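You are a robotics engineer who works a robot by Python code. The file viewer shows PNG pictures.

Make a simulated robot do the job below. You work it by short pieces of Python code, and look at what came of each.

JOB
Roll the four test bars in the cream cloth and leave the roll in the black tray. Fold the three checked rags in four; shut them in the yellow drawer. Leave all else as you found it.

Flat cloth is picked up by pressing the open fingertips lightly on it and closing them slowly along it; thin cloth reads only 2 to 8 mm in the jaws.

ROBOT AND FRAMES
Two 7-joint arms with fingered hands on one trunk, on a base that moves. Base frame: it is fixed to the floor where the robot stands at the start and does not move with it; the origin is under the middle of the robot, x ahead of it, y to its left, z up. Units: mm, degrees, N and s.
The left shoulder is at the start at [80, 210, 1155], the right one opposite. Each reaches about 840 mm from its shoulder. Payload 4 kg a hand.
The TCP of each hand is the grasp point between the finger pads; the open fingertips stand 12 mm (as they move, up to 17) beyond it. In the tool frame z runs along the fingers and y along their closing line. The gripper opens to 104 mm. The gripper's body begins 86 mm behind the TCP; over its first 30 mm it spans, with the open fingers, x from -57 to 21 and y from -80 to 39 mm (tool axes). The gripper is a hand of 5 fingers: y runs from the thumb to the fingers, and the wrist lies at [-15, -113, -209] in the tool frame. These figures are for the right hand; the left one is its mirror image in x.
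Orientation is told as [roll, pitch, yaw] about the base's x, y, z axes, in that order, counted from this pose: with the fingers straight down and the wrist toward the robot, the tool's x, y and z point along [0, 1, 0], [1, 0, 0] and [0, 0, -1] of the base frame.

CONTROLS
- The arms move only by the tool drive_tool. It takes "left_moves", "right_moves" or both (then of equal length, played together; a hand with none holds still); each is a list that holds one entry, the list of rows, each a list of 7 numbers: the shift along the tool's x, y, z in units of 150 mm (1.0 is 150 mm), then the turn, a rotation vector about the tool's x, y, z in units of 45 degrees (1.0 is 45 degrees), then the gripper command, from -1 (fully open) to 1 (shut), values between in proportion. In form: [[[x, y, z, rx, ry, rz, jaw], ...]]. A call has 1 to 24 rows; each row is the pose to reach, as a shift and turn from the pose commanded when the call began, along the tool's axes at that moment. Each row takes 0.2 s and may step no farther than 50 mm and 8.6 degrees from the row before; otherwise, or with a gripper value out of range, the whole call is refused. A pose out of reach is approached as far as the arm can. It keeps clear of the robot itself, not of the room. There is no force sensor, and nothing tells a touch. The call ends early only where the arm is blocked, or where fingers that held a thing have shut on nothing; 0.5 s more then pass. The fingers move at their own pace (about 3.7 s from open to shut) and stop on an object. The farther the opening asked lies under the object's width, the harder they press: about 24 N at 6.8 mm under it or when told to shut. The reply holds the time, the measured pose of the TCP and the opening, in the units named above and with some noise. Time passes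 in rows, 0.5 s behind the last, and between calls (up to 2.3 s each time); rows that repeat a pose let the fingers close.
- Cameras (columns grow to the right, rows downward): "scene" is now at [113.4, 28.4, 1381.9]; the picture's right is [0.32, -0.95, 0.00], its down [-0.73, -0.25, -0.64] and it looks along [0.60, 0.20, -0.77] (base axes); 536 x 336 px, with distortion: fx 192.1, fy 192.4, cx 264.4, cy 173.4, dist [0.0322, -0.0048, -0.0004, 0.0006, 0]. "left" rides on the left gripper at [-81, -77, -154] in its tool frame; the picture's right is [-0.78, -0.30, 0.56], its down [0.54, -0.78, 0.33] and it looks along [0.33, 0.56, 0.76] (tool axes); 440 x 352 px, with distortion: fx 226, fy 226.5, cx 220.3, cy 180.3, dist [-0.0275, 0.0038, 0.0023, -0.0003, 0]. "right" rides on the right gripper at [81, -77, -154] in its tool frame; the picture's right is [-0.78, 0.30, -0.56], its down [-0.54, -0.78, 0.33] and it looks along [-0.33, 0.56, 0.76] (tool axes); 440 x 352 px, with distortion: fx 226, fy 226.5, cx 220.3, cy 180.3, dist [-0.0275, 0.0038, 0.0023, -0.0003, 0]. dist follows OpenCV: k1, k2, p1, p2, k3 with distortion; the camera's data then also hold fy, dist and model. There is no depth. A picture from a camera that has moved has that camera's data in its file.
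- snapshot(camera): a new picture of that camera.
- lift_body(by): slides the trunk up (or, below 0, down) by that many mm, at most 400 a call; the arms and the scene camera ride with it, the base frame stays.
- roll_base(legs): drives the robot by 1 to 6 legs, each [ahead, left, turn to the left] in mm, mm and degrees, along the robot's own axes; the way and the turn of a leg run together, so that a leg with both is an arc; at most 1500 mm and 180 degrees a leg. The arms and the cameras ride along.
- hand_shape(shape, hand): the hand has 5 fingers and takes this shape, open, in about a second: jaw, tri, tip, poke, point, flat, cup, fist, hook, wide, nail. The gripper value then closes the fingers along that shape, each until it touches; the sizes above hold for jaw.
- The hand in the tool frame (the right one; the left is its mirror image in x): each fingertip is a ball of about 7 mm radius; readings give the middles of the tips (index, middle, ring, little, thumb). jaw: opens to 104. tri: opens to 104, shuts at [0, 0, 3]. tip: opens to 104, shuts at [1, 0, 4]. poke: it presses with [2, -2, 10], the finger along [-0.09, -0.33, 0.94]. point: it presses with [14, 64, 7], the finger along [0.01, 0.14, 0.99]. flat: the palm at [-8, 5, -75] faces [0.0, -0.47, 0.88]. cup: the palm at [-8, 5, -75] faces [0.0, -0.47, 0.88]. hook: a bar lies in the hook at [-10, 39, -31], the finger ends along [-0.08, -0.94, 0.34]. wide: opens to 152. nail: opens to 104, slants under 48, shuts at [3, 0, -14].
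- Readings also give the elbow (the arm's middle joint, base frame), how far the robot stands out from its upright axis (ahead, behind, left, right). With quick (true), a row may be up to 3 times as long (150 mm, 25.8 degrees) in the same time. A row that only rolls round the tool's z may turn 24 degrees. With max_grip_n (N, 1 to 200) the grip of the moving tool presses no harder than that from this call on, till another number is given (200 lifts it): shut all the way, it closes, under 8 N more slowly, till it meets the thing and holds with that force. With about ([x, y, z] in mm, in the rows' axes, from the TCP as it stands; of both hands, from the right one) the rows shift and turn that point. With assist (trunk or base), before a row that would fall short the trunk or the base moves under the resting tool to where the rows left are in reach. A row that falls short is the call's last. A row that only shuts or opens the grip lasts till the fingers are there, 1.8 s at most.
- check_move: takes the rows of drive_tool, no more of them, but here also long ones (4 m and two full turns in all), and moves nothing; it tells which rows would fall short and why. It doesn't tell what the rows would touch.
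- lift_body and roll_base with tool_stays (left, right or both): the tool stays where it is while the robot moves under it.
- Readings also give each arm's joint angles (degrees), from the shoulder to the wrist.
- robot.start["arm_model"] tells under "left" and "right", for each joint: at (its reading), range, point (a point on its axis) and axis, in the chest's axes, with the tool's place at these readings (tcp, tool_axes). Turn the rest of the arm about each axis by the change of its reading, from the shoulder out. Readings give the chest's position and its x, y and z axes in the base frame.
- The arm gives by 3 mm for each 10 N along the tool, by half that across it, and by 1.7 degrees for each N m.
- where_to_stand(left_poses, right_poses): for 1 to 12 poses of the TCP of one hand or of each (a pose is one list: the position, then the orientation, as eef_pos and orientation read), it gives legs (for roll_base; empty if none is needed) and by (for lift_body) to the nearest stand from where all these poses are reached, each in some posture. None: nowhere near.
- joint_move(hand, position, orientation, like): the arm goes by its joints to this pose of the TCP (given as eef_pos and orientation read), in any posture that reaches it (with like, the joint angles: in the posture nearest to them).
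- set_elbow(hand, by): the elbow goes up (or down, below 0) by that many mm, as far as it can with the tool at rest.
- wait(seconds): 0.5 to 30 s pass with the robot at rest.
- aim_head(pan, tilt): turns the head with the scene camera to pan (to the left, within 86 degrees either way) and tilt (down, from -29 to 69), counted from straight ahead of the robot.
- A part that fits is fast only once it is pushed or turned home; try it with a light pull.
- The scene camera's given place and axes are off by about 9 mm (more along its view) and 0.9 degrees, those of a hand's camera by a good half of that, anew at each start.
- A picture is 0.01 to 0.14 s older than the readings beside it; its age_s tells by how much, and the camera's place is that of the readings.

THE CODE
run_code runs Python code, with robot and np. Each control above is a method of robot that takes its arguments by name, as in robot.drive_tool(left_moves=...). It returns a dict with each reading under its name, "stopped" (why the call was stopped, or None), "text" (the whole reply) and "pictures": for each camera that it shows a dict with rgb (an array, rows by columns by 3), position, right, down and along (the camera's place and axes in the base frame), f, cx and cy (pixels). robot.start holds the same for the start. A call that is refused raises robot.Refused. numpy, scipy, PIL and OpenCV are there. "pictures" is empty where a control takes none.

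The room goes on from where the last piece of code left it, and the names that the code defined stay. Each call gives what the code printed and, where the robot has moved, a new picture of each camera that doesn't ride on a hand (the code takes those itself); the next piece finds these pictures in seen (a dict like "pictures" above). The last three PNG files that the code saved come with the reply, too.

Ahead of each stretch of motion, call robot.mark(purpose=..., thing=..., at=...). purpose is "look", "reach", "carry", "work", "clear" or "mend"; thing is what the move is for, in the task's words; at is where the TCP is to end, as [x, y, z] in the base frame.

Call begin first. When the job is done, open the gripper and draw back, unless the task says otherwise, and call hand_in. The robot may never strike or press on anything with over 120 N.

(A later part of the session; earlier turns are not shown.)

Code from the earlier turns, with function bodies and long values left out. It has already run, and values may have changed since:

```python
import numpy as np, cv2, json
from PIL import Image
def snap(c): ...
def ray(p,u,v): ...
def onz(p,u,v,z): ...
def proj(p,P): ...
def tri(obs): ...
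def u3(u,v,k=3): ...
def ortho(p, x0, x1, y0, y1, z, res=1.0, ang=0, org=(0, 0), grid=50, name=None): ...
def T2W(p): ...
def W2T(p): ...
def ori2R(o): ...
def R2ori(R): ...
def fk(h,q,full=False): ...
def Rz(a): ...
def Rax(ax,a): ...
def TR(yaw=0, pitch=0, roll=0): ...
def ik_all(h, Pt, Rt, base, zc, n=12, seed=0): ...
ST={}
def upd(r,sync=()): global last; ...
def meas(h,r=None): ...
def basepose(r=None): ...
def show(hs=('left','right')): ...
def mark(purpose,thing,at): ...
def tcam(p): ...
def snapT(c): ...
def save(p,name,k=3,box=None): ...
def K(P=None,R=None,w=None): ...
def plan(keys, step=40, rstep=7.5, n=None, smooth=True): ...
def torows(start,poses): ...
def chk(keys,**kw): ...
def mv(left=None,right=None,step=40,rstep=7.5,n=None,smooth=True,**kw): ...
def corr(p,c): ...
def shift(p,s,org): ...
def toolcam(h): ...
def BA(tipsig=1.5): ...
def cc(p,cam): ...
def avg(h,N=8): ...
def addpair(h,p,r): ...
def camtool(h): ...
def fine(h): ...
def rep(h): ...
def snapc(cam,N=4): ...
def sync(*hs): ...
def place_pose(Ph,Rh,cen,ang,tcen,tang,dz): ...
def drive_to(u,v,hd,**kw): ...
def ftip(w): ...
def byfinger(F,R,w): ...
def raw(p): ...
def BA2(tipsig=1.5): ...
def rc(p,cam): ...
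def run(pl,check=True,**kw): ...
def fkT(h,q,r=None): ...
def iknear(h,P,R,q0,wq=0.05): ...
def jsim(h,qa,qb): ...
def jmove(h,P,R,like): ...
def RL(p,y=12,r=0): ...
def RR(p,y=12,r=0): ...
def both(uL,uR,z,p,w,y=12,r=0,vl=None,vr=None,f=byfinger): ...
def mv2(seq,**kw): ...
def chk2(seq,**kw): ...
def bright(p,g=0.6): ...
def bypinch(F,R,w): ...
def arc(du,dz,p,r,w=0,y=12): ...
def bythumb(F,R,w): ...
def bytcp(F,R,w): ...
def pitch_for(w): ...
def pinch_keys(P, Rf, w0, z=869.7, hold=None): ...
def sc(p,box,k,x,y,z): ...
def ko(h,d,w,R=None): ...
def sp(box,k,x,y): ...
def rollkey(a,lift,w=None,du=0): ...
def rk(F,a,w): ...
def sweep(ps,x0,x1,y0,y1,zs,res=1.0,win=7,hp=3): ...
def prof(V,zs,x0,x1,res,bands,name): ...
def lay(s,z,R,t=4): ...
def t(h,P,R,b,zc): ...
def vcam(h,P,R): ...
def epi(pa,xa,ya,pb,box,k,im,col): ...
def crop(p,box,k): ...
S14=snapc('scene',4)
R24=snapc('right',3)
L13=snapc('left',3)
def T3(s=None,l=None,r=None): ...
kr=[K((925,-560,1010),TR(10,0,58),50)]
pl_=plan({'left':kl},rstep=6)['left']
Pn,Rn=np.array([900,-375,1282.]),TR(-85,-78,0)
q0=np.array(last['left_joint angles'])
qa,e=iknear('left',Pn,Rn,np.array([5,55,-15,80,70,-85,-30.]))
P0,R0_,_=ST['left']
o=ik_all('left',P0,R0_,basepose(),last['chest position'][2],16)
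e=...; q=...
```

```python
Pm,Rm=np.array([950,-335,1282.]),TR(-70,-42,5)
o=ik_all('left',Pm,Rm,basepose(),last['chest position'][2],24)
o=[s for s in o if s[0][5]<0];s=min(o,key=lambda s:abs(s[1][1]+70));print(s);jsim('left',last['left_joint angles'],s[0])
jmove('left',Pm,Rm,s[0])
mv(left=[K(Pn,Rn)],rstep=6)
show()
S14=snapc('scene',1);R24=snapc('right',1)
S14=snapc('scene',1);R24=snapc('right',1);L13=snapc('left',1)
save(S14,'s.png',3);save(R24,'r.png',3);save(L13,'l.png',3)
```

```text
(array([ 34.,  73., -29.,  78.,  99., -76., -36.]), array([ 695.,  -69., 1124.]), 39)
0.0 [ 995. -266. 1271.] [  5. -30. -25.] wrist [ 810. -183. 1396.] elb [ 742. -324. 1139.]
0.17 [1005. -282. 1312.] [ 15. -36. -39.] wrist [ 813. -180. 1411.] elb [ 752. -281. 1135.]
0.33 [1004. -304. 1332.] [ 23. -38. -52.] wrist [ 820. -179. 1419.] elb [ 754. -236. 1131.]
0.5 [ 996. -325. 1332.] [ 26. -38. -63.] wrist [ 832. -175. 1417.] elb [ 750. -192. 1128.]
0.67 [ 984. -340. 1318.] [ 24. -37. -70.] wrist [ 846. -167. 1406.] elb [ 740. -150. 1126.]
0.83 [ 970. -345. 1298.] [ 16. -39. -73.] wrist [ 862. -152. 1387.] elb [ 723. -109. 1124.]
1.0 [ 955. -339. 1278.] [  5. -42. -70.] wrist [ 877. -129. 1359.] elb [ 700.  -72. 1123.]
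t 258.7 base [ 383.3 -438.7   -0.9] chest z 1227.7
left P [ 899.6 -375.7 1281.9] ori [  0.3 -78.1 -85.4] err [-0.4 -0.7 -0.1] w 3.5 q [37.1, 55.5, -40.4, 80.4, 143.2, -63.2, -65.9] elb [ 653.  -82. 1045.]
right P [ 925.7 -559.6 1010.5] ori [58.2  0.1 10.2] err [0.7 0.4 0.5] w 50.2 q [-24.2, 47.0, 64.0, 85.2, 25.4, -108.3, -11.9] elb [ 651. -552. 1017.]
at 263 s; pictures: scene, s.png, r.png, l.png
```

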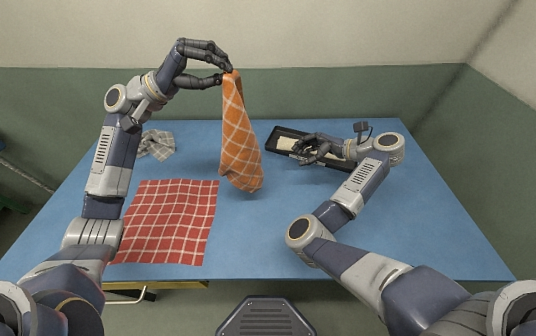

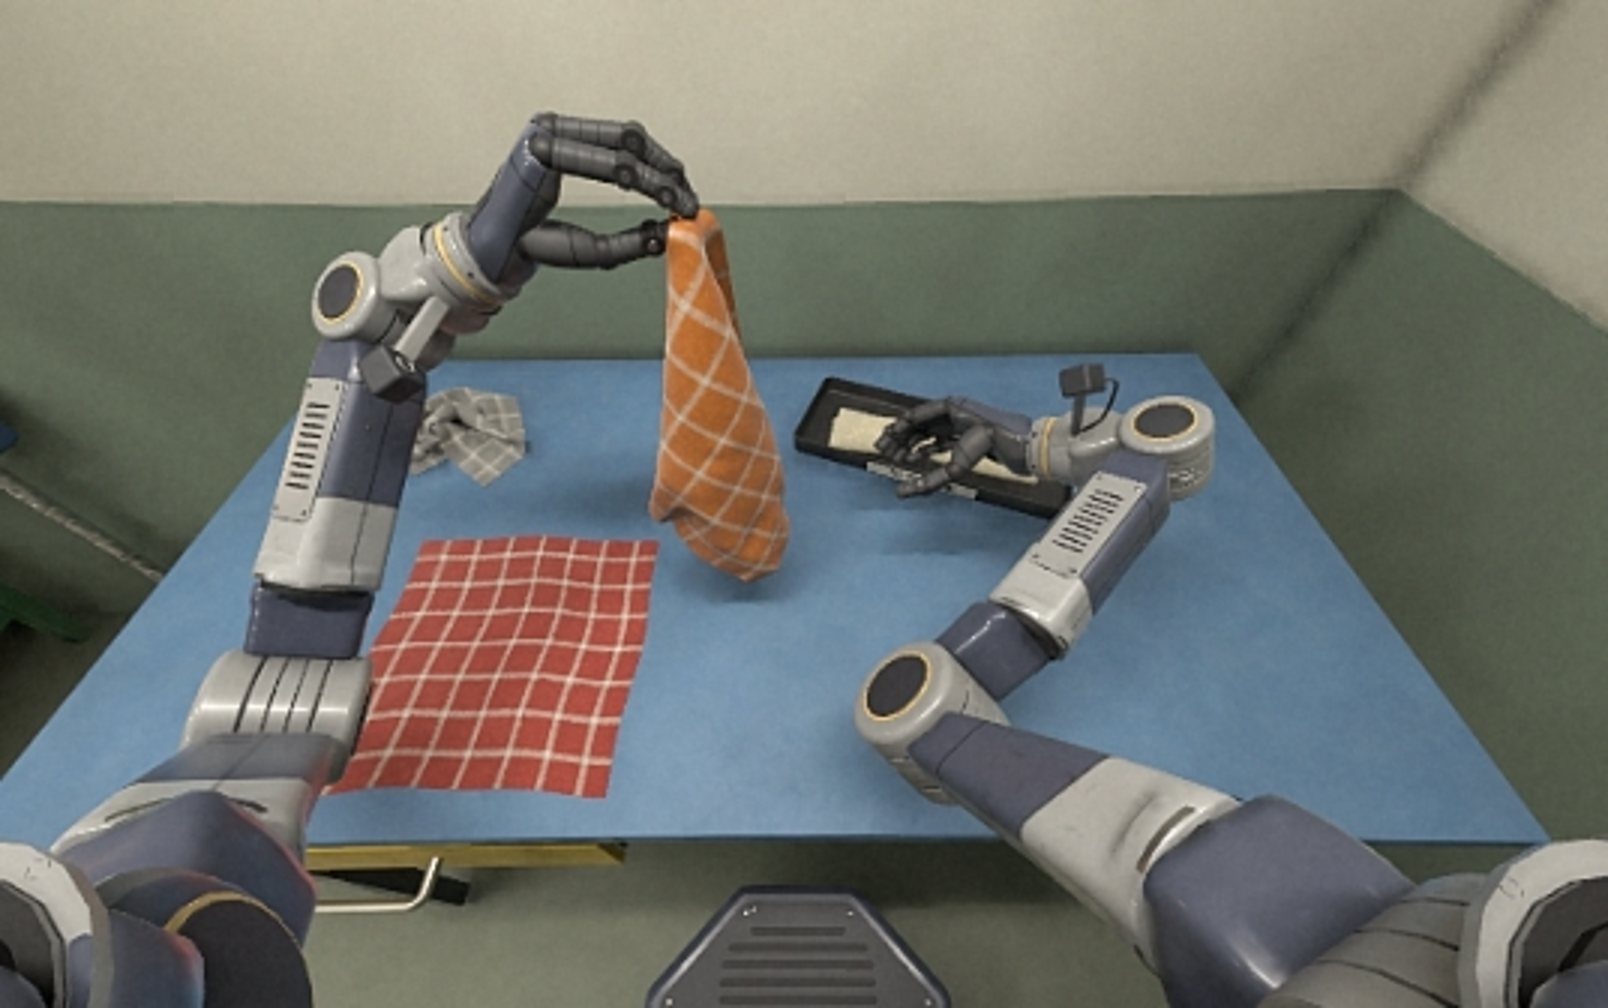

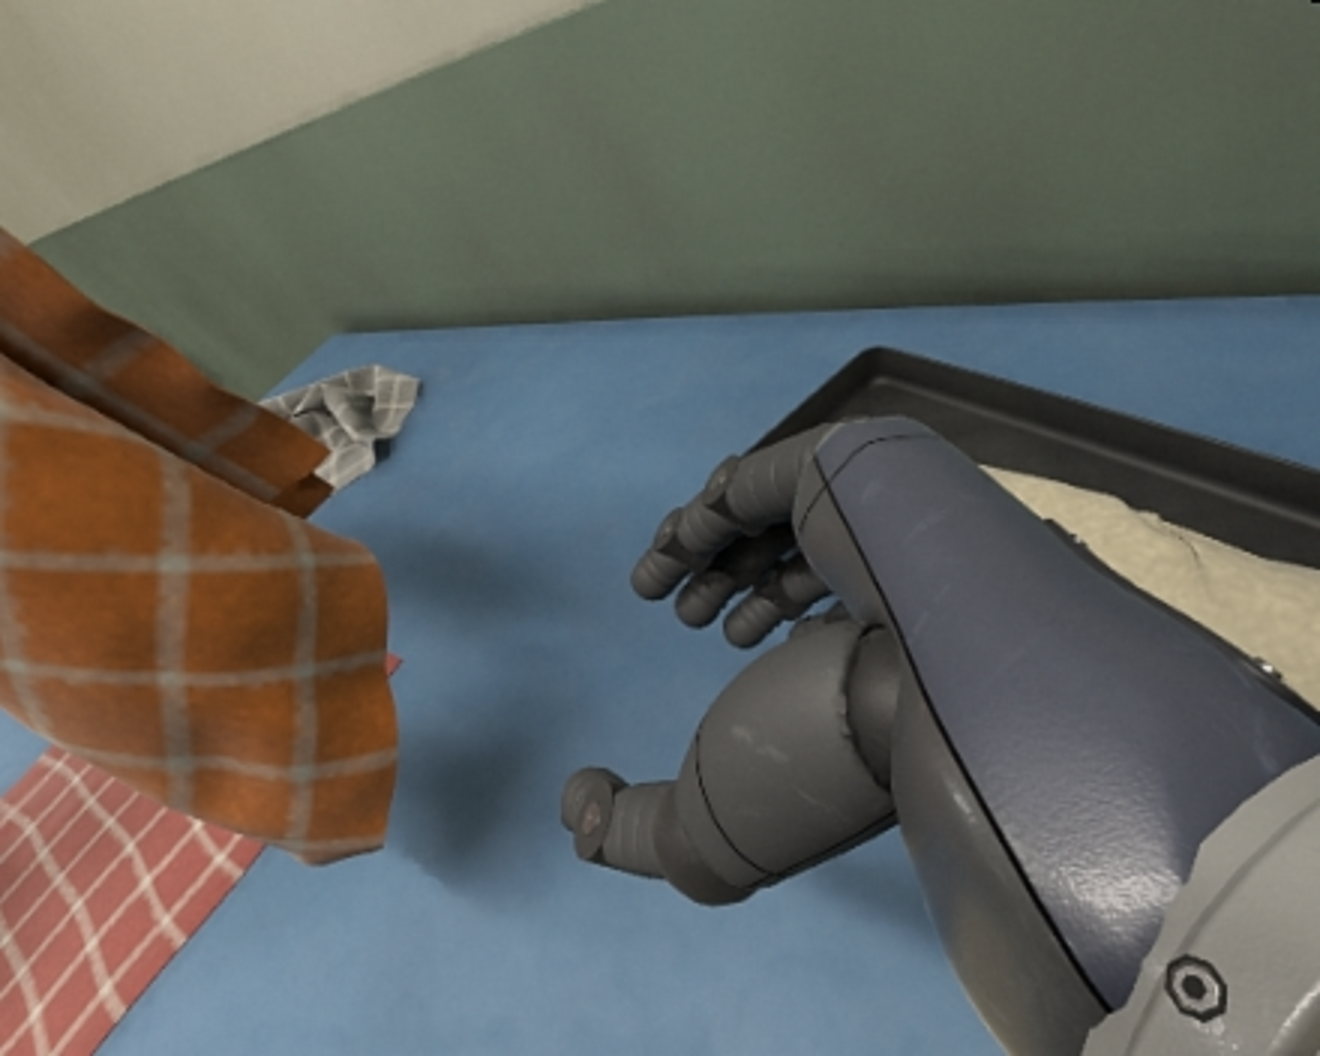

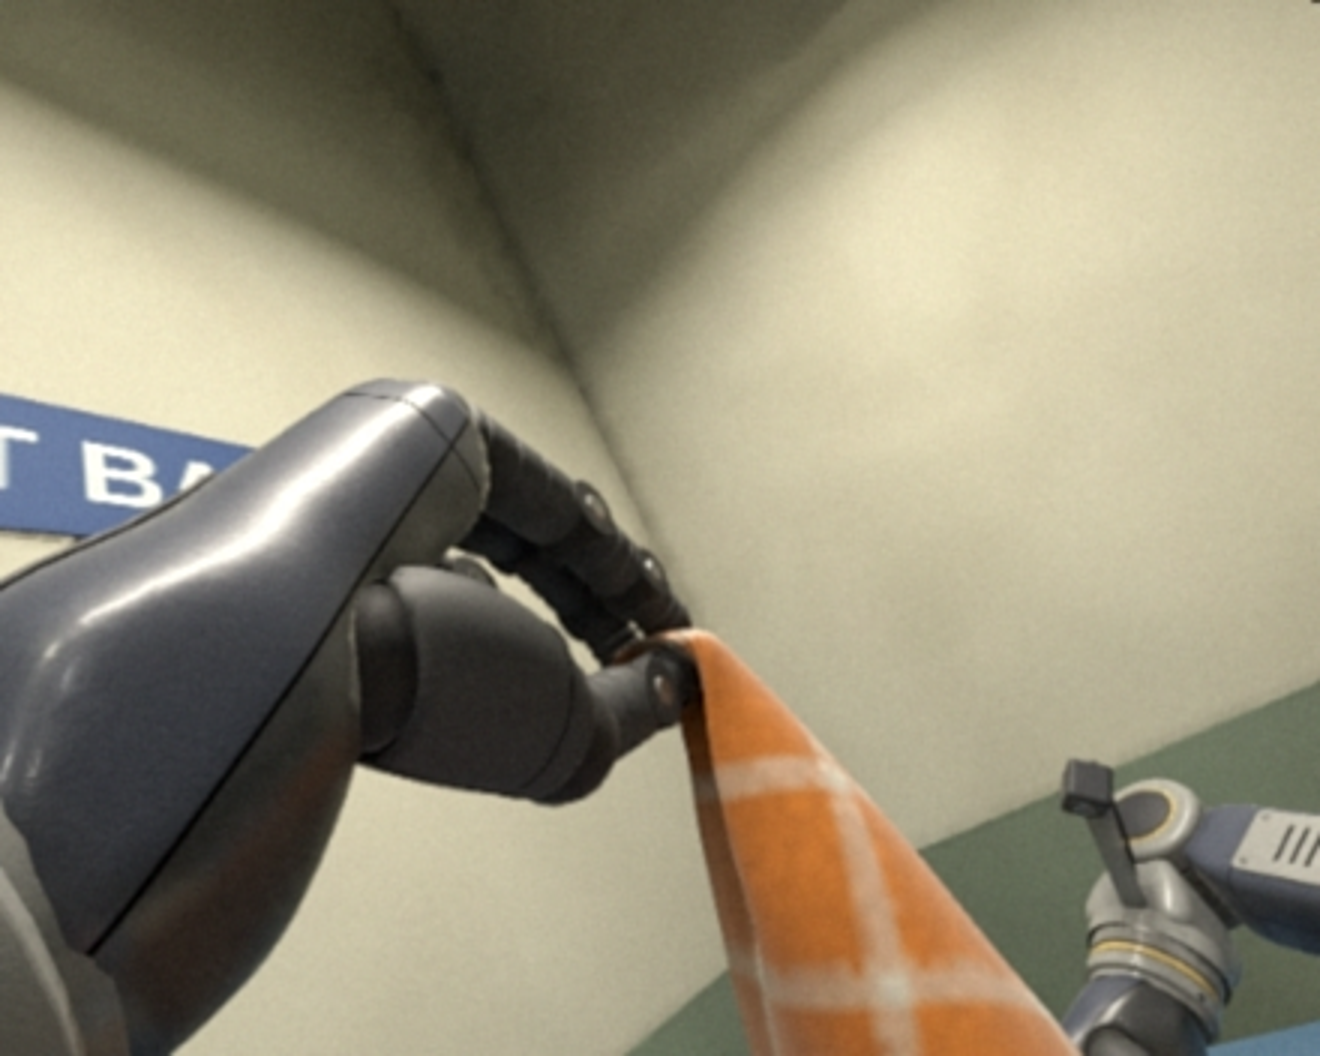

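```python
S14=snapc('scene',6);R24=snapc('right',4)
bs=(205,60,280,205);br=(0,60,150,210)
save(S14,'s.png',8,bs)
im=np.array(Image.fromarray(R24['rgb']).crop(br).resize((1050,1050),Image.BICUBIC)).astype(float)
Image.fromarray((255*(im/255)**0.6).clip(0,255).astype(np.uint8)).save('r.png')
Pl=meas('left')[0]
for q in [(330,450),(332,488),(380,562)]:
  print(q)
  for z in range(950,1050,10):
    X=onz(R24,*u3(*q),z);print(' ',z,X.round(),np.linalg.norm(X-Pl).round(),((proj(S14,X)[0]-bs[:2]+.5)*8).round())
```

```text
(330, 450)
  950 [1042. -170.  950.] 416.0 [-110.  688.]
  960 [1034. -194.  960.] 393.0 [-70. 684.]
  970 [1026. -217.  970.] 372.0 [-28. 679.]
  980 [1017. -241.  980.] 351.0 [ 15. 675.]
  990 [1009. -265.  990.] 331.0 [ 60. 670.]
  1000 [1001. -288. 1000.] 312.0 [106. 665.]
  1010 [ 993. -312. 1010.] 294.0 [155. 660.]
  1020 [ 984. -335. 1020.] 278.0 [205. 654.]
  1030 [ 976. -359. 1030.] 264.0 [257. 649.]
  1040 [ 968. -383. 1040.] 251.0 [311. 643.]
(332, 488)
  950 [1009. -215.  950.] 385.0 [-27. 736.]
  960 [1002. -237.  960.] 365.0 [ 11. 730.]
  970 [ 996. -258.  970.] 347.0 [ 51. 724.]
  980 [ 989. -280.  980.] 329.0 [ 93. 717.]
  990 [ 982. -301.  990.] 312.0 [135. 711.]
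  1000 [ 976. -323. 1000.] 297.0 [179. 704.]
  1010 [ 969. -344. 1010.] 282.0 [225. 697.]
  1020 [ 962. -366. 1020.] 269.0 [273. 690.]
  1030 [ 956. -387. 1030.] 258.0 [322. 682.]
  1040 [ 949. -408. 1040.] 249.0 [373. 674.]
(380, 562)
  950 [ 966. -322.  950.] 343.0 [193. 801.]
  960 [ 961. -338.  960.] 330.0 [226. 793.]
  970 [ 956. -354.  970.] 318.0 [259. 784.]
  980 [ 952. -371.  980.] 306.0 [294. 775.]
  990 [ 947. -387.  990.] 296.0 [330. 766.]
  1000 [ 943. -403. 1000.] 287.0 [367. 757.]
  1010 [ 938. -420. 1010.] 278.0 [405. 747.]
  1020 [ 933. -436. 1020.] 271.0 [445. 737.]
  1030 [ 929. -453. 1030.] 265.0 [485. 726.]
  1040 [ 924. -469. 1040.] 260.0 [528. 715.]
at 264 s; pictures: s.png, r.png
```

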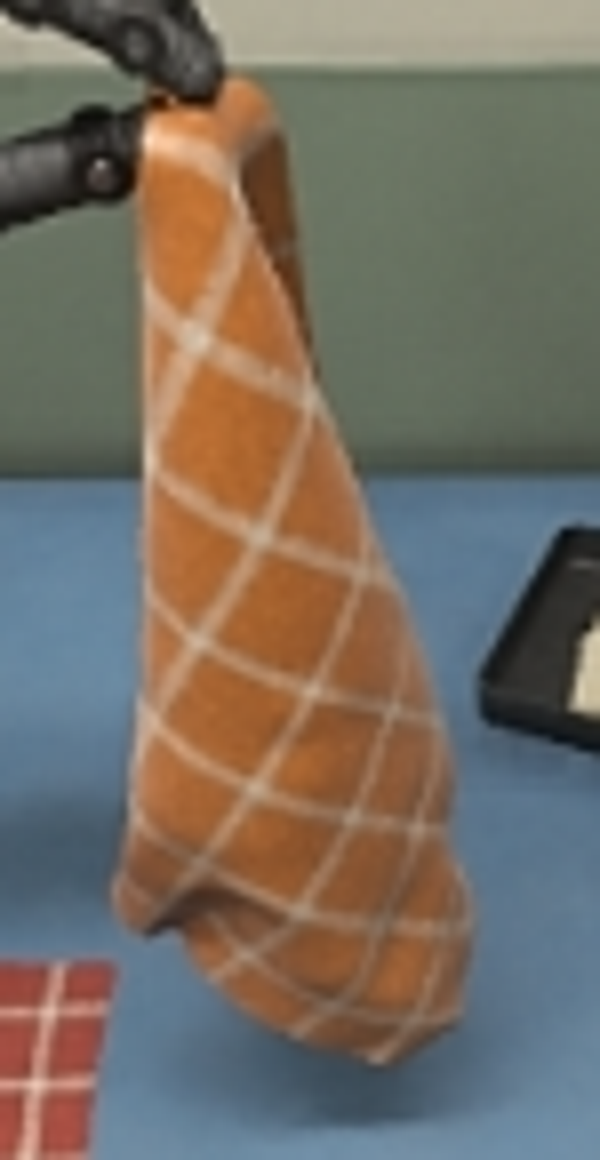

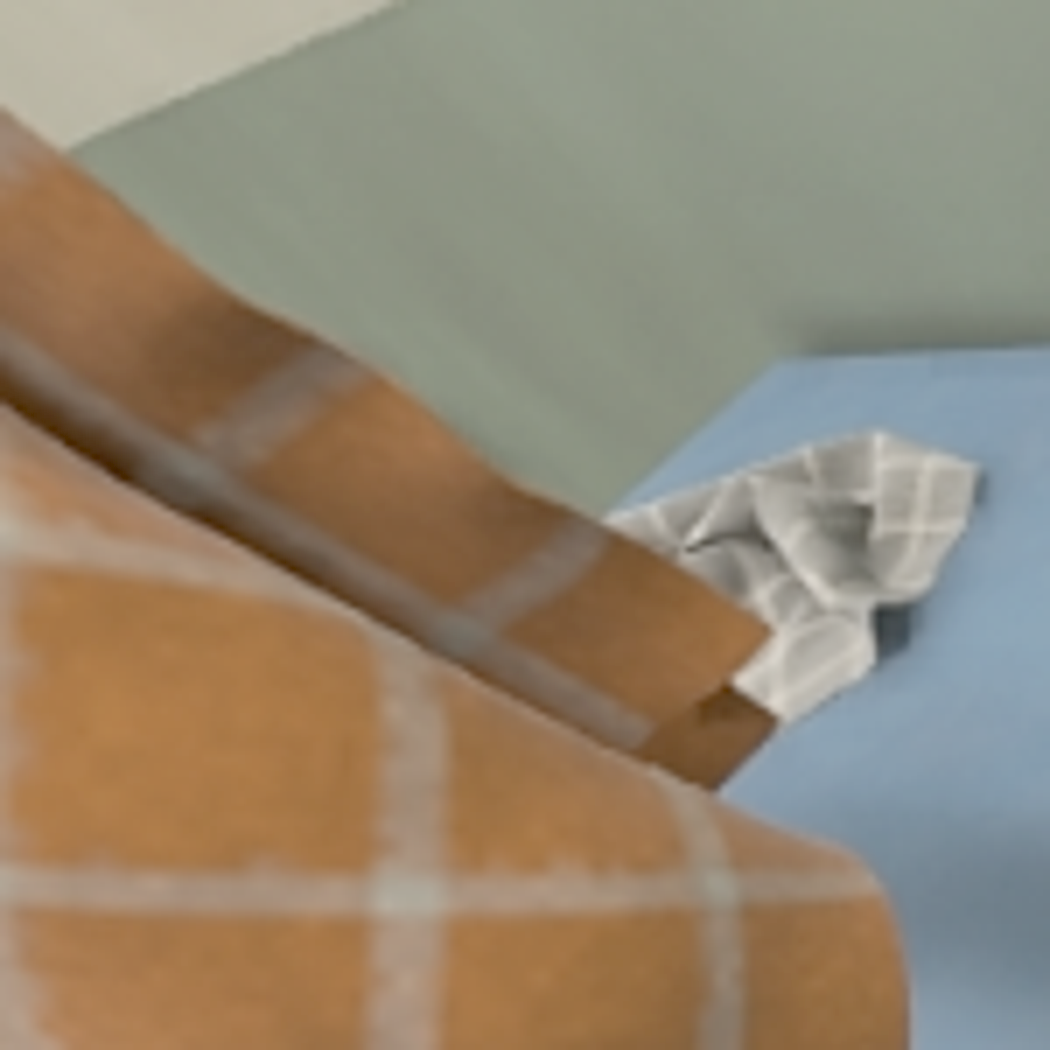

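```python
for th,yaw,P in [(75,-85,(850,-375,1285)),(85,-80,(850,-375,1285)),(70,-95,(830,-375,1285))]:
    Rn2=TR(yaw,-75,0)@Rz(th)
    q=np.array(last['left_joint angles'])
    pl_=plan({'left':[K(P,Rn2)]},rstep=8)['left']
    for P_,R,w in pl_: q,e=iknear('left',P_,R,q)
    print(th,yaw,q.round(),round(e,1),fkT('left',q)[2][3].round(),Rn2.round(2).T.tolist())
    chk({'left':[K(P,Rn2)]})
```

```text
75 -85 [  26.   75.  -32.   63.  139. -107. -121.] 0.0 [ 722. -102. 1131.] [[0.28, -0.23, 0.93], [-0.96, -0.15, 0.25], [0.08, -0.96, -0.26]]
11 rows: every row is in reach
left fingertips at the last pose, as now bent (base frame): [[914.0, -122.0, 1281.0], [921.0, -122.0, 1296.0], [928.0, -120.0, 1311.0], [928.0, -112.0, 1329.0], [928.0, -113.0, 1283.0]]
85 -80 [  28.   76.  -32.   67.  135. -106. -127.] 0.0 [ 719.  -94. 1137.] [[0.13, -0.24, 0.96], [-0.98, -0.2, 0.08], [0.17, -0.95, -0.26]]
12 rows: every row is in reach
left fingertips at the last pose, as now bent (base frame): [[915.0, -122.0, 1280.0], [919.0, -123.0, 1295.0], [925.0, -121.0, 1311.0], [922.0, -115.0, 1330.0], [928.0, -113.0, 1284.0]]
70 -95 [  23.   75.  -32.   60.  145. -113. -117.] 0.0 [ 729. -118. 1131.] [[0.32, -0.27, 0.91], [-0.94, -0.01, 0.33], [-0.08, -0.96, -0.26]]
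10 rows: every row is in reach
left fingertips at the last pose, as now bent (base frame): [[894.0, -126.0, 1282.0], [901.0, -127.0, 1297.0], [910.0, -126.0, 1310.0], [913.0, -118.0, 1328.0], [908.0, -120.0, 1283.0]]
at 264 s; pictures: scene
```

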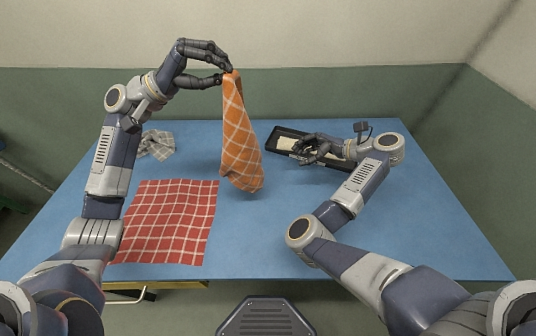

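```python
mv(left=[K((865,-375,1290),TR(-80,-82,0)@Rz(85))],rstep=8)
show()
S14=snapc('scene',1);R24=snapc('right',1)
save(S14,'s.png',3);save(R24,'r.png',3)
```

```text
t 266.5 base [ 383.3 -438.7   -0.9] chest z 1227.5
left P [ 864.8 -375.2 1290.5] ori [  82.    -5.2 -169.3] err [-0.2 -0.2  0.5] w 3.5 q [26.0, 73.3, -29.3, 64.4, 135.6, -105.6, -131.5] elb [ 719. -104. 1125.]
right P [ 925.8 -559.5 1010.8] ori [58.1  0.  10.2] err [0.8 0.5 0.8] w 50.2 q [-24.2, 47.0, 64.0, 85.3, 25.4, -108.3, -11.8] elb [ 651. -552. 1017.]
at 268 s; pictures: scene, s.png, r.png
```

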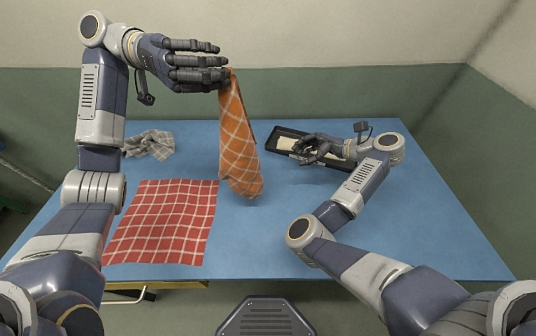

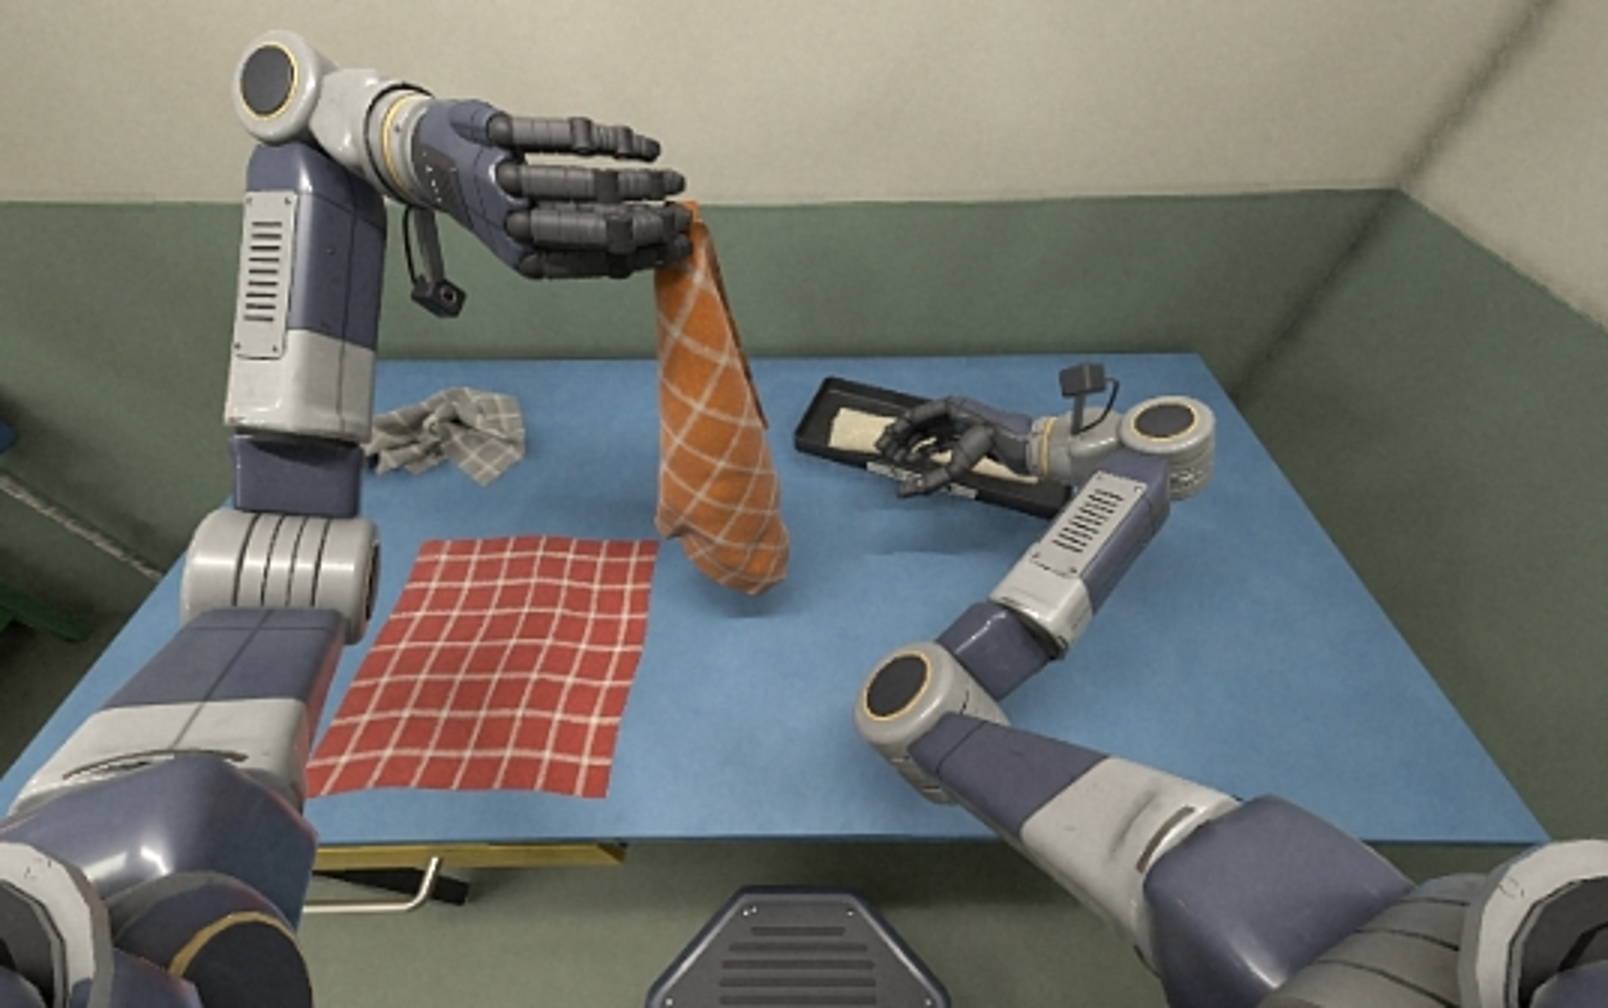

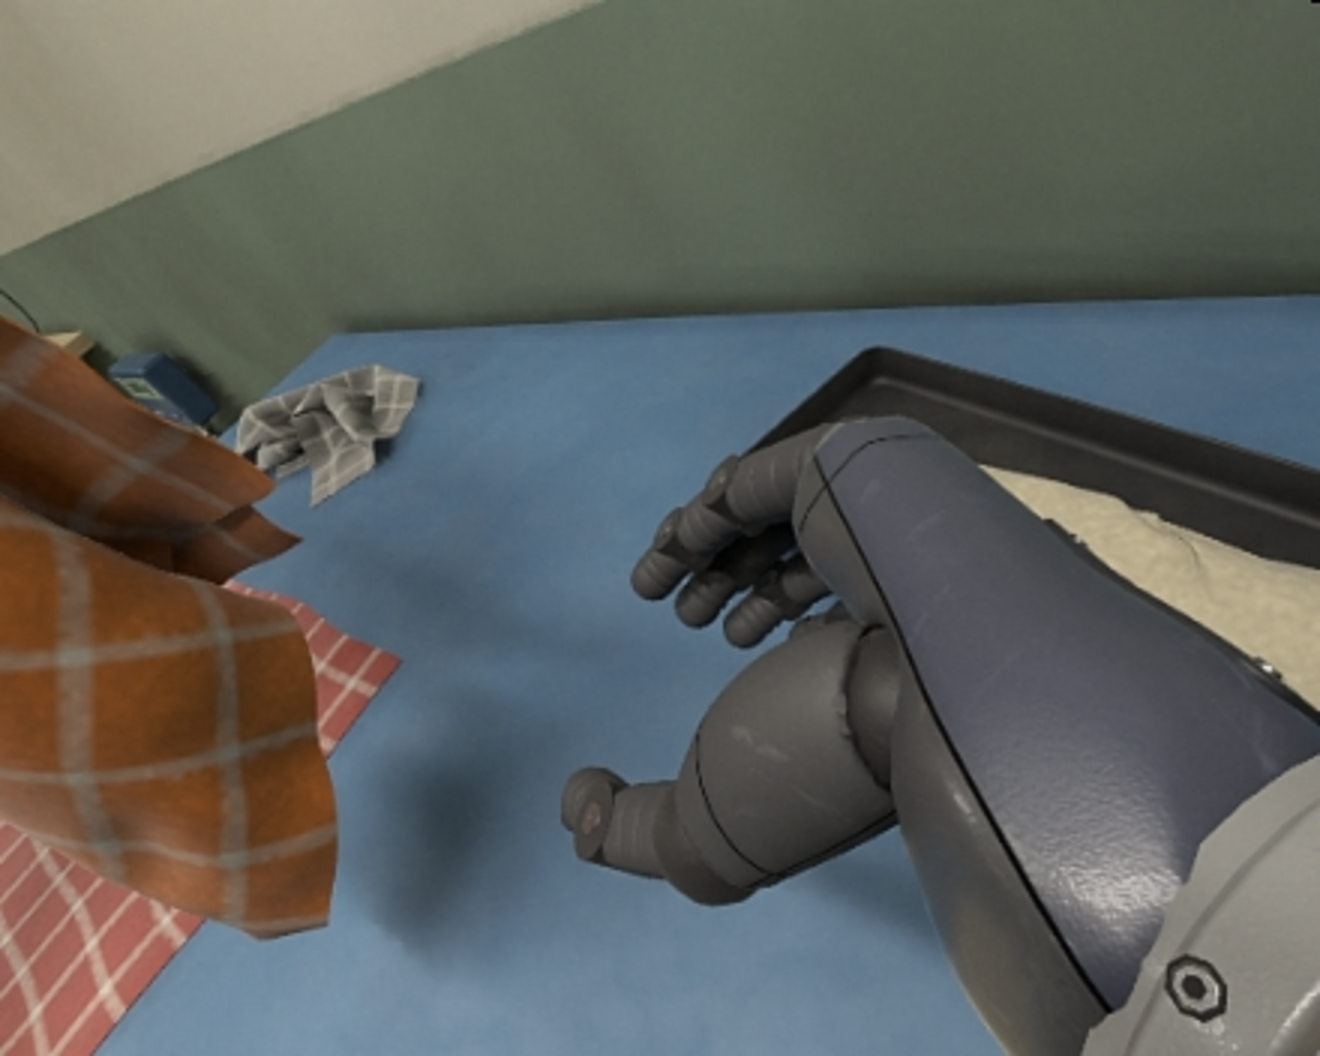

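```python
S14=snapc('scene',8);R24=snapc('right',4)
bs=(205,60,280,205);br=(0,90,130,220)
save(S14,'s.png',8,bs)
def gam(p,box,k,name,g=0.6):
    im=crop(p,box,k).astype(float);Image.fromarray((255*(im/255)**g).clip(0,255).astype(np.uint8)).save(name)
gam(R24,br,8,'r.png')
Pl=meas('left')[0]
for q in [(275,485),(302,540),(297,612)]:
  print(q)
  for z in range(990,1050,10):
    X=onz(R24,*u3(*q),z);print(' ',z,X.round(),np.linalg.norm(X-Pl).round(),((proj(S14,X)[0]-bs[:2]+.5)*8).round())
```

```text
(275, 485)
  990 [ 977. -243.  990.] 347.0 [ -1. 721.]
  1000 [ 971. -268. 1000.] 327.0 [ 49. 714.]
  1010 [ 965. -293. 1010.] 309.0 [102. 706.]
  1020 [ 958. -318. 1020.] 292.0 [156. 699.]
  1030 [ 952. -343. 1030.] 277.0 [211. 691.]
  1040 [ 945. -368. 1040.] 263.0 [270. 682.]
(302, 540)
  990 [ 948. -317.  990.] 317.0 [162. 769.]
  1000 [ 943. -337. 1000.] 303.0 [206. 759.]
  1010 [ 938. -358. 1010.] 290.0 [252. 749.]
  1020 [ 934. -378. 1020.] 279.0 [300. 739.]
  1030 [ 929. -399. 1030.] 269.0 [349. 728.]
  1040 [ 925. -419. 1040.] 261.0 [400. 717.]
(297, 612)
  990 [ 913. -360.  990.] 305.0 [260. 829.]
  1000 [ 910. -378. 1000.] 294.0 [302. 817.]
  1010 [ 908. -396. 1010.] 285.0 [344. 804.]
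  1020 [ 905. -414. 1020.] 276.0 [388. 790.]
  1030 [ 902. -432. 1030.] 269.0 [434. 776.]
  1040 [ 900. -450. 1040.] 264.0 [480. 762.]
at 269 s; pictures: s.png, r.png
```

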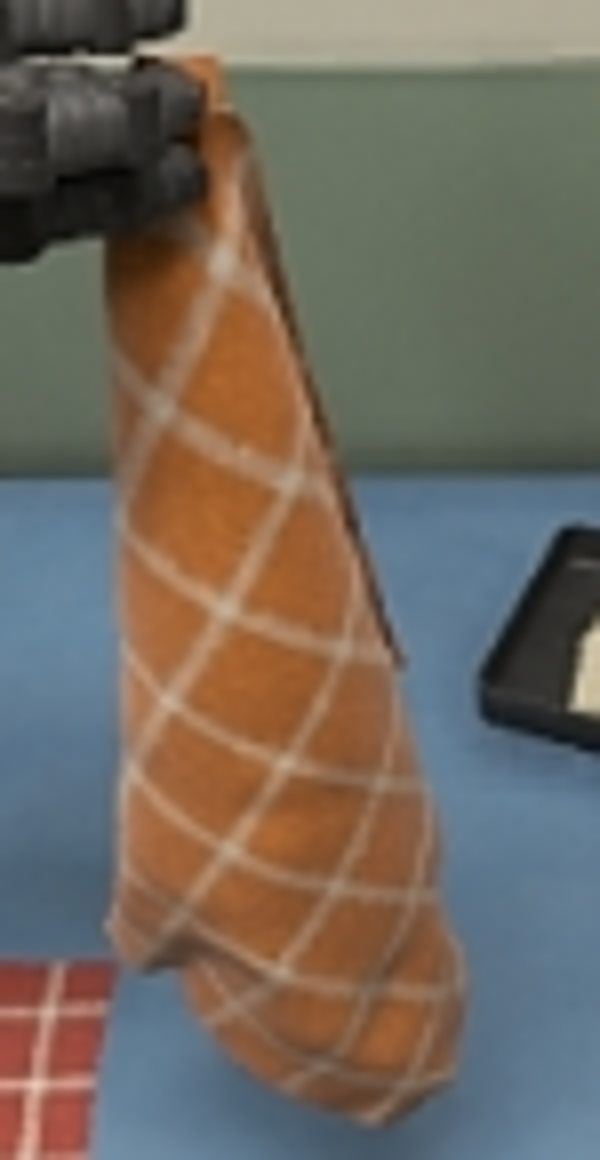

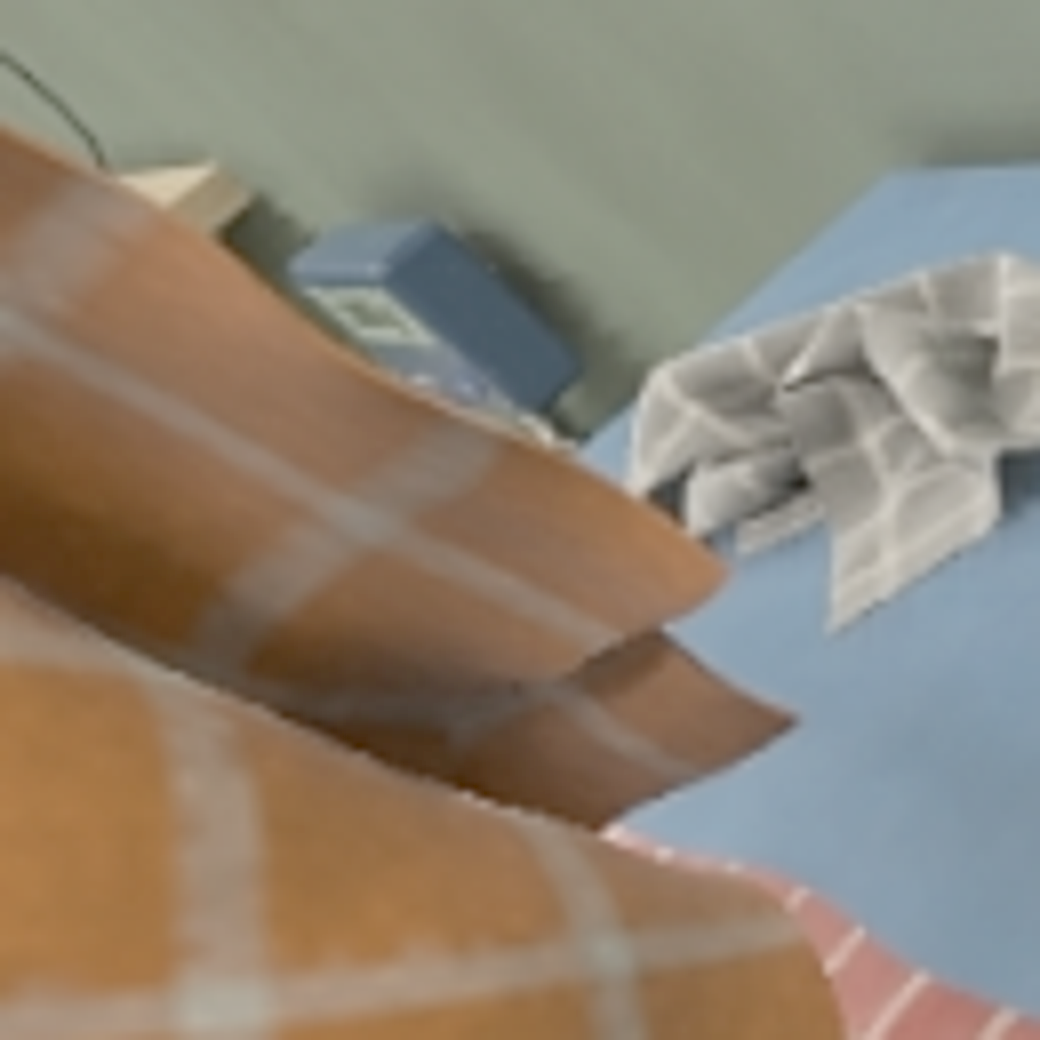

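```python
from scipy.optimize import least_squares
def fitflap(p,obs,extra=None,d0=250,n=30,seed=0,reg=0.3):
    # obs: [((a,b) cloth coords,(u,v) px)] ; isometry between near pairs
    rs=[ray(p,*o[1]) for o in obs];C=np.array([o[0] for o in obs],float)
    prs=[(i,j,np.linalg.norm(C[i]-C[j])) for i in range(len(C)) for j in range(i) if np.linalg.norm(C[i]-C[j])<58]
    pts=lambda d:np.array([o+dd/np.linalg.norm(dd)*t for (o,dd),t in zip(rs,d)])
    def f(d):
        X=pts(d);r=[np.linalg.norm(X[i]-X[j])-L*0.99 for i,j,L in prs]
        return np.r_[r,extra(X) if extra else []]
    rng=np.random.default_rng(seed);out=[]
    for k in range(n):
        s=least_squares(f,d0+rng.normal(size=len(C))*25);out.append((s.cost,pts(s.x)))
    out.sort(key=lambda t:t[0]);res=[]
    for c,X in out:
        if all(np.abs(X-Y).max()>3 for _,Y in res): res.append((c,X))
    return res[:3]
z8=lambda x,y:sp(br,8,x,y)
print(R24['position'].round(), tri([(R24,*z8(728,575)),(S14,*sp(bs,8,403,665))]))
oD=[((0,0),z8(728,575)),((30,0),z8(470,435)),((70,0),z8(110,195)),((0,30),z8(610,640)),((0,70),z8(455,745)),((30,30),z8(365,522)),((30,70),z8(215,660)),((70,30),z8(0,320))]
for c,X in fitflap(R24,oD): print('D',round(c,1),X.round().tolist(),np.linalg.norm(X[0]-Pl).round())
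oB=[((0,0),z8(800,718)),((0,30),z8(690,772)),((30,30),z8(535,690))]
for c,X in fitflap(R24,oB,lambda X:[0.3*(np.linalg.norm(X[0]-Pl)-277)],d0=290): print('B',round(c,1),X.round().tolist(),np.linalg.norm(X[0]-Pl).round())
```

```text
[ 870. -663. 1158.] (array([ 930.7, -421.8, 1061.7]), [0.5, 0.5])
D 5.3 [[930.0, -426.0, 1064.0], [923.0, -421.0, 1094.0], [918.0, -414.0, 1131.0], [920.0, -398.0, 1058.0], [902.0, -364.0, 1050.0], [913.0, -394.0, 1087.0], [893.0, -361.0, 1078.0], [906.0, -388.0, 1125.0]] 241.0
D 48.9 [[931.0, -423.0, 1062.0], [924.0, -415.0, 1092.0], [920.0, -403.0, 1130.0], [920.0, -397.0, 1058.0], [895.0, -428.0, 1073.0], [914.0, -387.0, 1085.0], [889.0, -415.0, 1093.0], [907.0, -377.0, 1124.0]] 242.0
D 52.6 [[935.0, -407.0, 1056.0], [929.0, -393.0, 1086.0], [924.0, -386.0, 1128.0], [915.0, -423.0, 1067.0], [899.0, -385.0, 1057.0], [909.0, -415.0, 1093.0], [891.0, -381.0, 1083.0], [903.0, -408.0, 1128.0]] 247.0
B 5.5 [[936.0, -369.0, 1016.0], [923.0, -341.0, 1011.0], [918.0, -340.0, 1038.0]] 283.0
B 12.6 [[937.0, -362.0, 1013.0], [917.0, -379.0, 1028.0], [916.0, -355.0, 1044.0]] 287.0
at 269 s; pictures: none, as the robot has not moved
```

```python
Rb=TR(27,0,86);Gb=np.array([928,-356,1026.])
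mark('reach','orange rag, second corner',Gb)
k=[K(Gb-Rb[:,2]*85+Rb[:,1]*6,Rb,38)]
chk({'right':k});mv(right=k,step=30);show()
R25=snapc('right',4);S15=snapc('scene',4)
gam(R25,(60,60,300,300),4,'r.png');save(S15,'s.png',6,(180,60,380,220))
print((proj(R25,[(936,-369,1016),(930,-423,1062)])-60+.5)*4)
```

```text
5 rows: every row is in reach
right fingertips at the last pose, as now bent (base frame): [[1075.0, -106.0, 1038.0], [1075.0, -107.0, 1021.0], [1079.0, -109.0, 1006.0], [1090.0, -118.0, 991.0], [1029.0, -152.0, 1032.0]]
t 270.3 base [ 383.3 -438.6   -0.9] chest z 1228.8
left P [ 865.5 -375.2 1290.3] ori [  82.1   -5.3 -169.3] err [ 0.5 -0.2  0.3] w 3.5 q [26.0, 73.1, -29.3, 64.6, 135.6, -105.6, -131.6] elb [ 719. -104. 1125.]
right P [ 972.9 -428.1 1032.3] ori [86.2 -0.  27. ] err [1.1 0.7 0.4] w 36.7 q [-21.8, 58.3, 68.2, 45.4, 32.5, -100.3, -11.5] elb [ 689. -545. 1065.]
[[500.67992304 753.68281588]
 [365.67022787 773.73152171]]
at 271 s; pictures: scene, r.png, s.png
```

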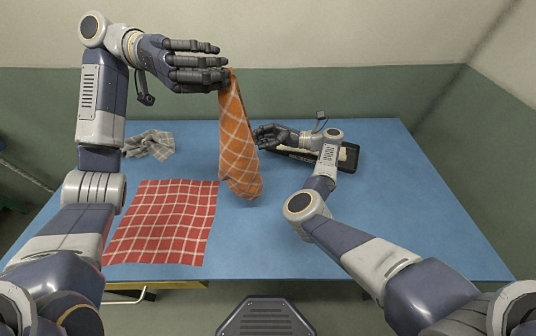

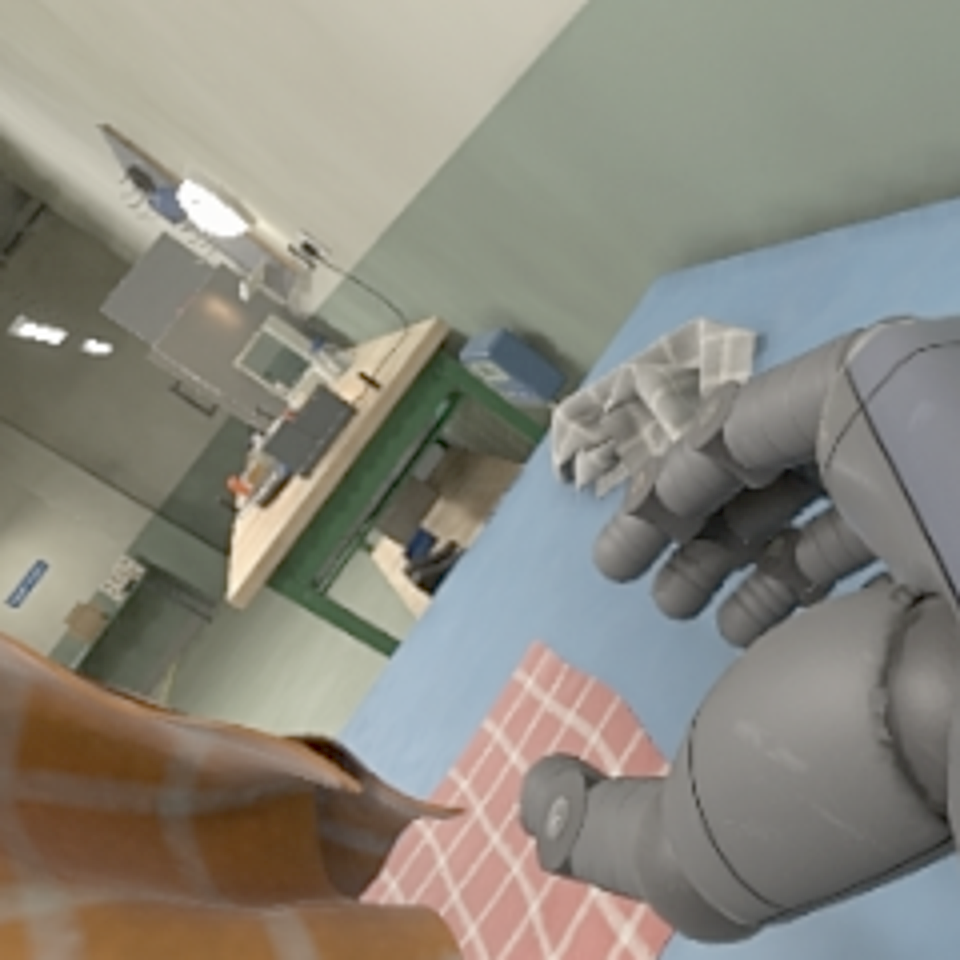

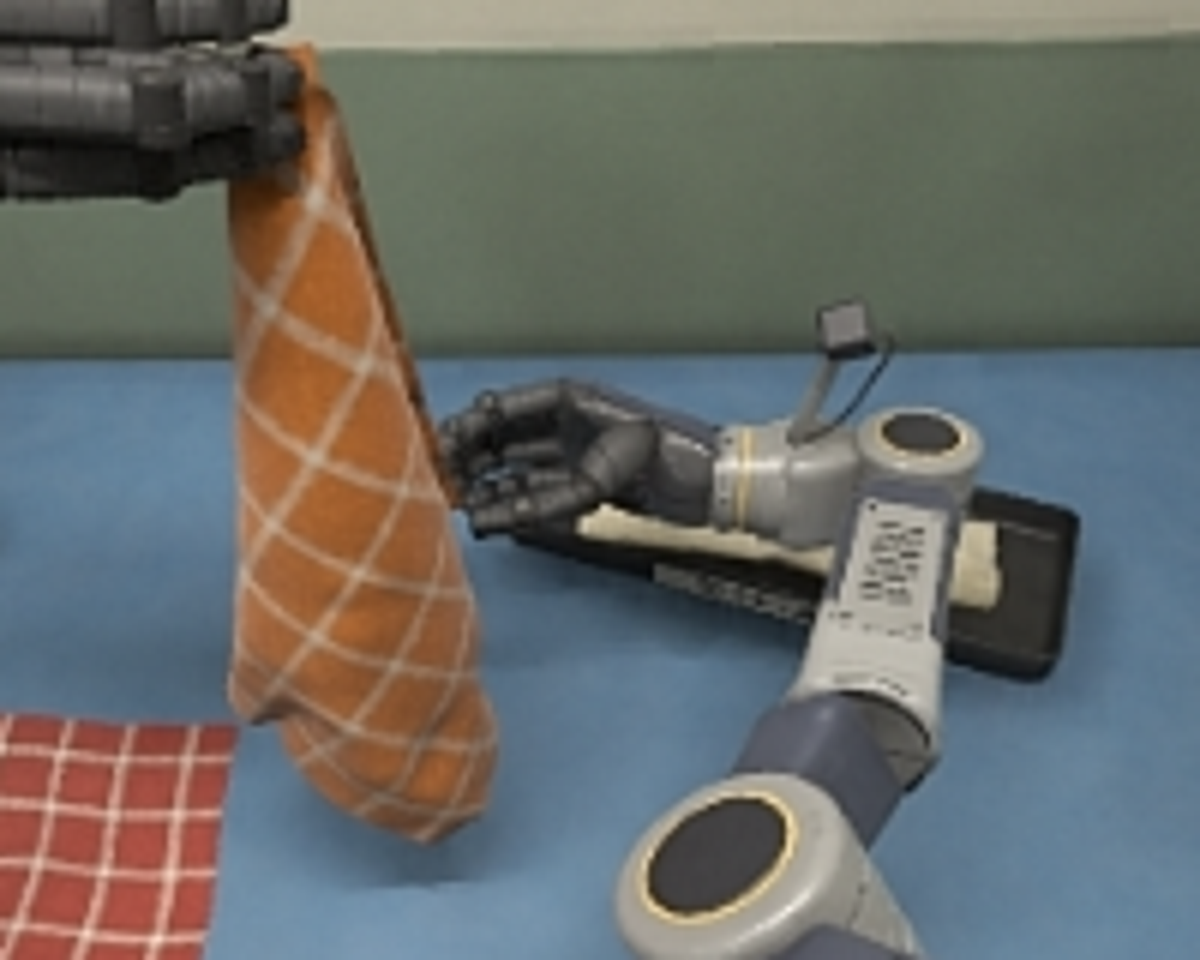

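```python
b4=(60,60,300,300)
print('B',tri([(R24,*z8(800,718)),(R25,*sp(b4,4,467,812))]))
print('D',tri([(R24,*z8(728,575)),(R25,*sp(b4,4,362,788))]))
R25=snapc('right',4);b5=(100,210,220,310);gam(R25,b5,9,'r.png')
rep('right');
```

```text
B (array([ 927.8, -403.8, 1032.1]), [1.1, 1.1])
D (array([ 929.2, -429. , 1063.9]), [1.0, 1.0])
right P [ 972.7 -428.2 1032.1] err [0.9 0.6 0.1] roterr [ 0.1  0.1 -0.2] w 36.7 tipz [1037.3 1021.3 1004.5  990.7 1032. ] tips [[6, 25, 5], [-10, 27, 4], [-28, 27, 1], [-42, 29, -12], [0, -26, 3]] chest 1228.8 t 270.3
at 271 s; pictures: r.png
```

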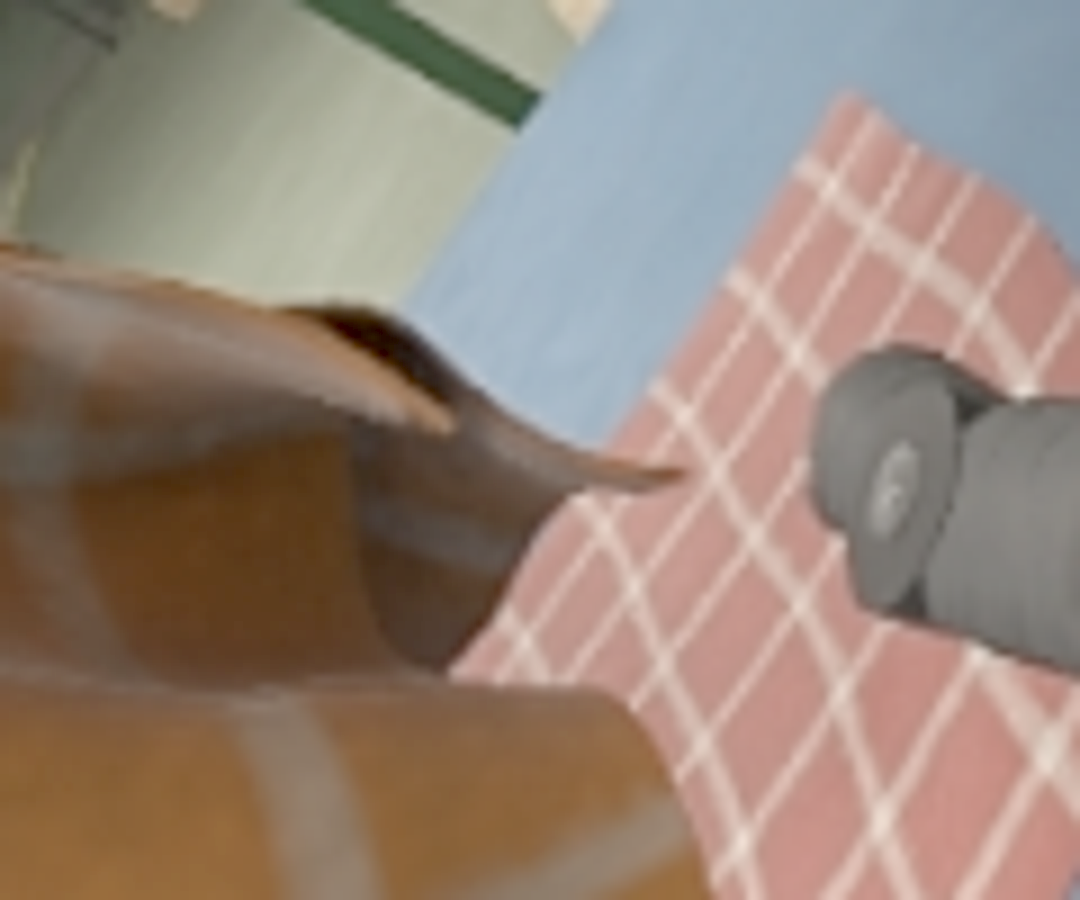

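```python
Rb=TR(26,0,88);Gb=np.array([922.5,-391,1038.5])
mv(right=[K(Gb-Rb[:,2]*32+Rb[:,1]*6+[0,0,-1],Rb,32),K(Gb+Rb[:,1]*3,Rb,32)],step=[15,11]);rep('right')
R26=snapc('right',4);b5=(150,160,290,300);gam(R26,b5,7,'r.png')
print((proj(R26,[(928,-404,1032),(929,-428,1063),Gb])-b5[:2]+.5)*7)
```

```text
right P [ 925.5 -389.9 1038.8] err [ 0.3 -0.2  0.3] roterr [ 0.1 -0.3  0.1] w 32.6 tipz [1045.1 1027.9 1013.   997.9 1038.5] tips [[6, 23, 5], [-11, 23, 4], [-26, 24, 1], [-42, 26, -11], [0, -24, 3]] chest 1228.8 t 272.4
[[555.53190271 507.25400345]
 [420.25251612 404.06637636]
 [441.80328641 491.39082439]]
at 273 s; pictures: scene, r.png
```

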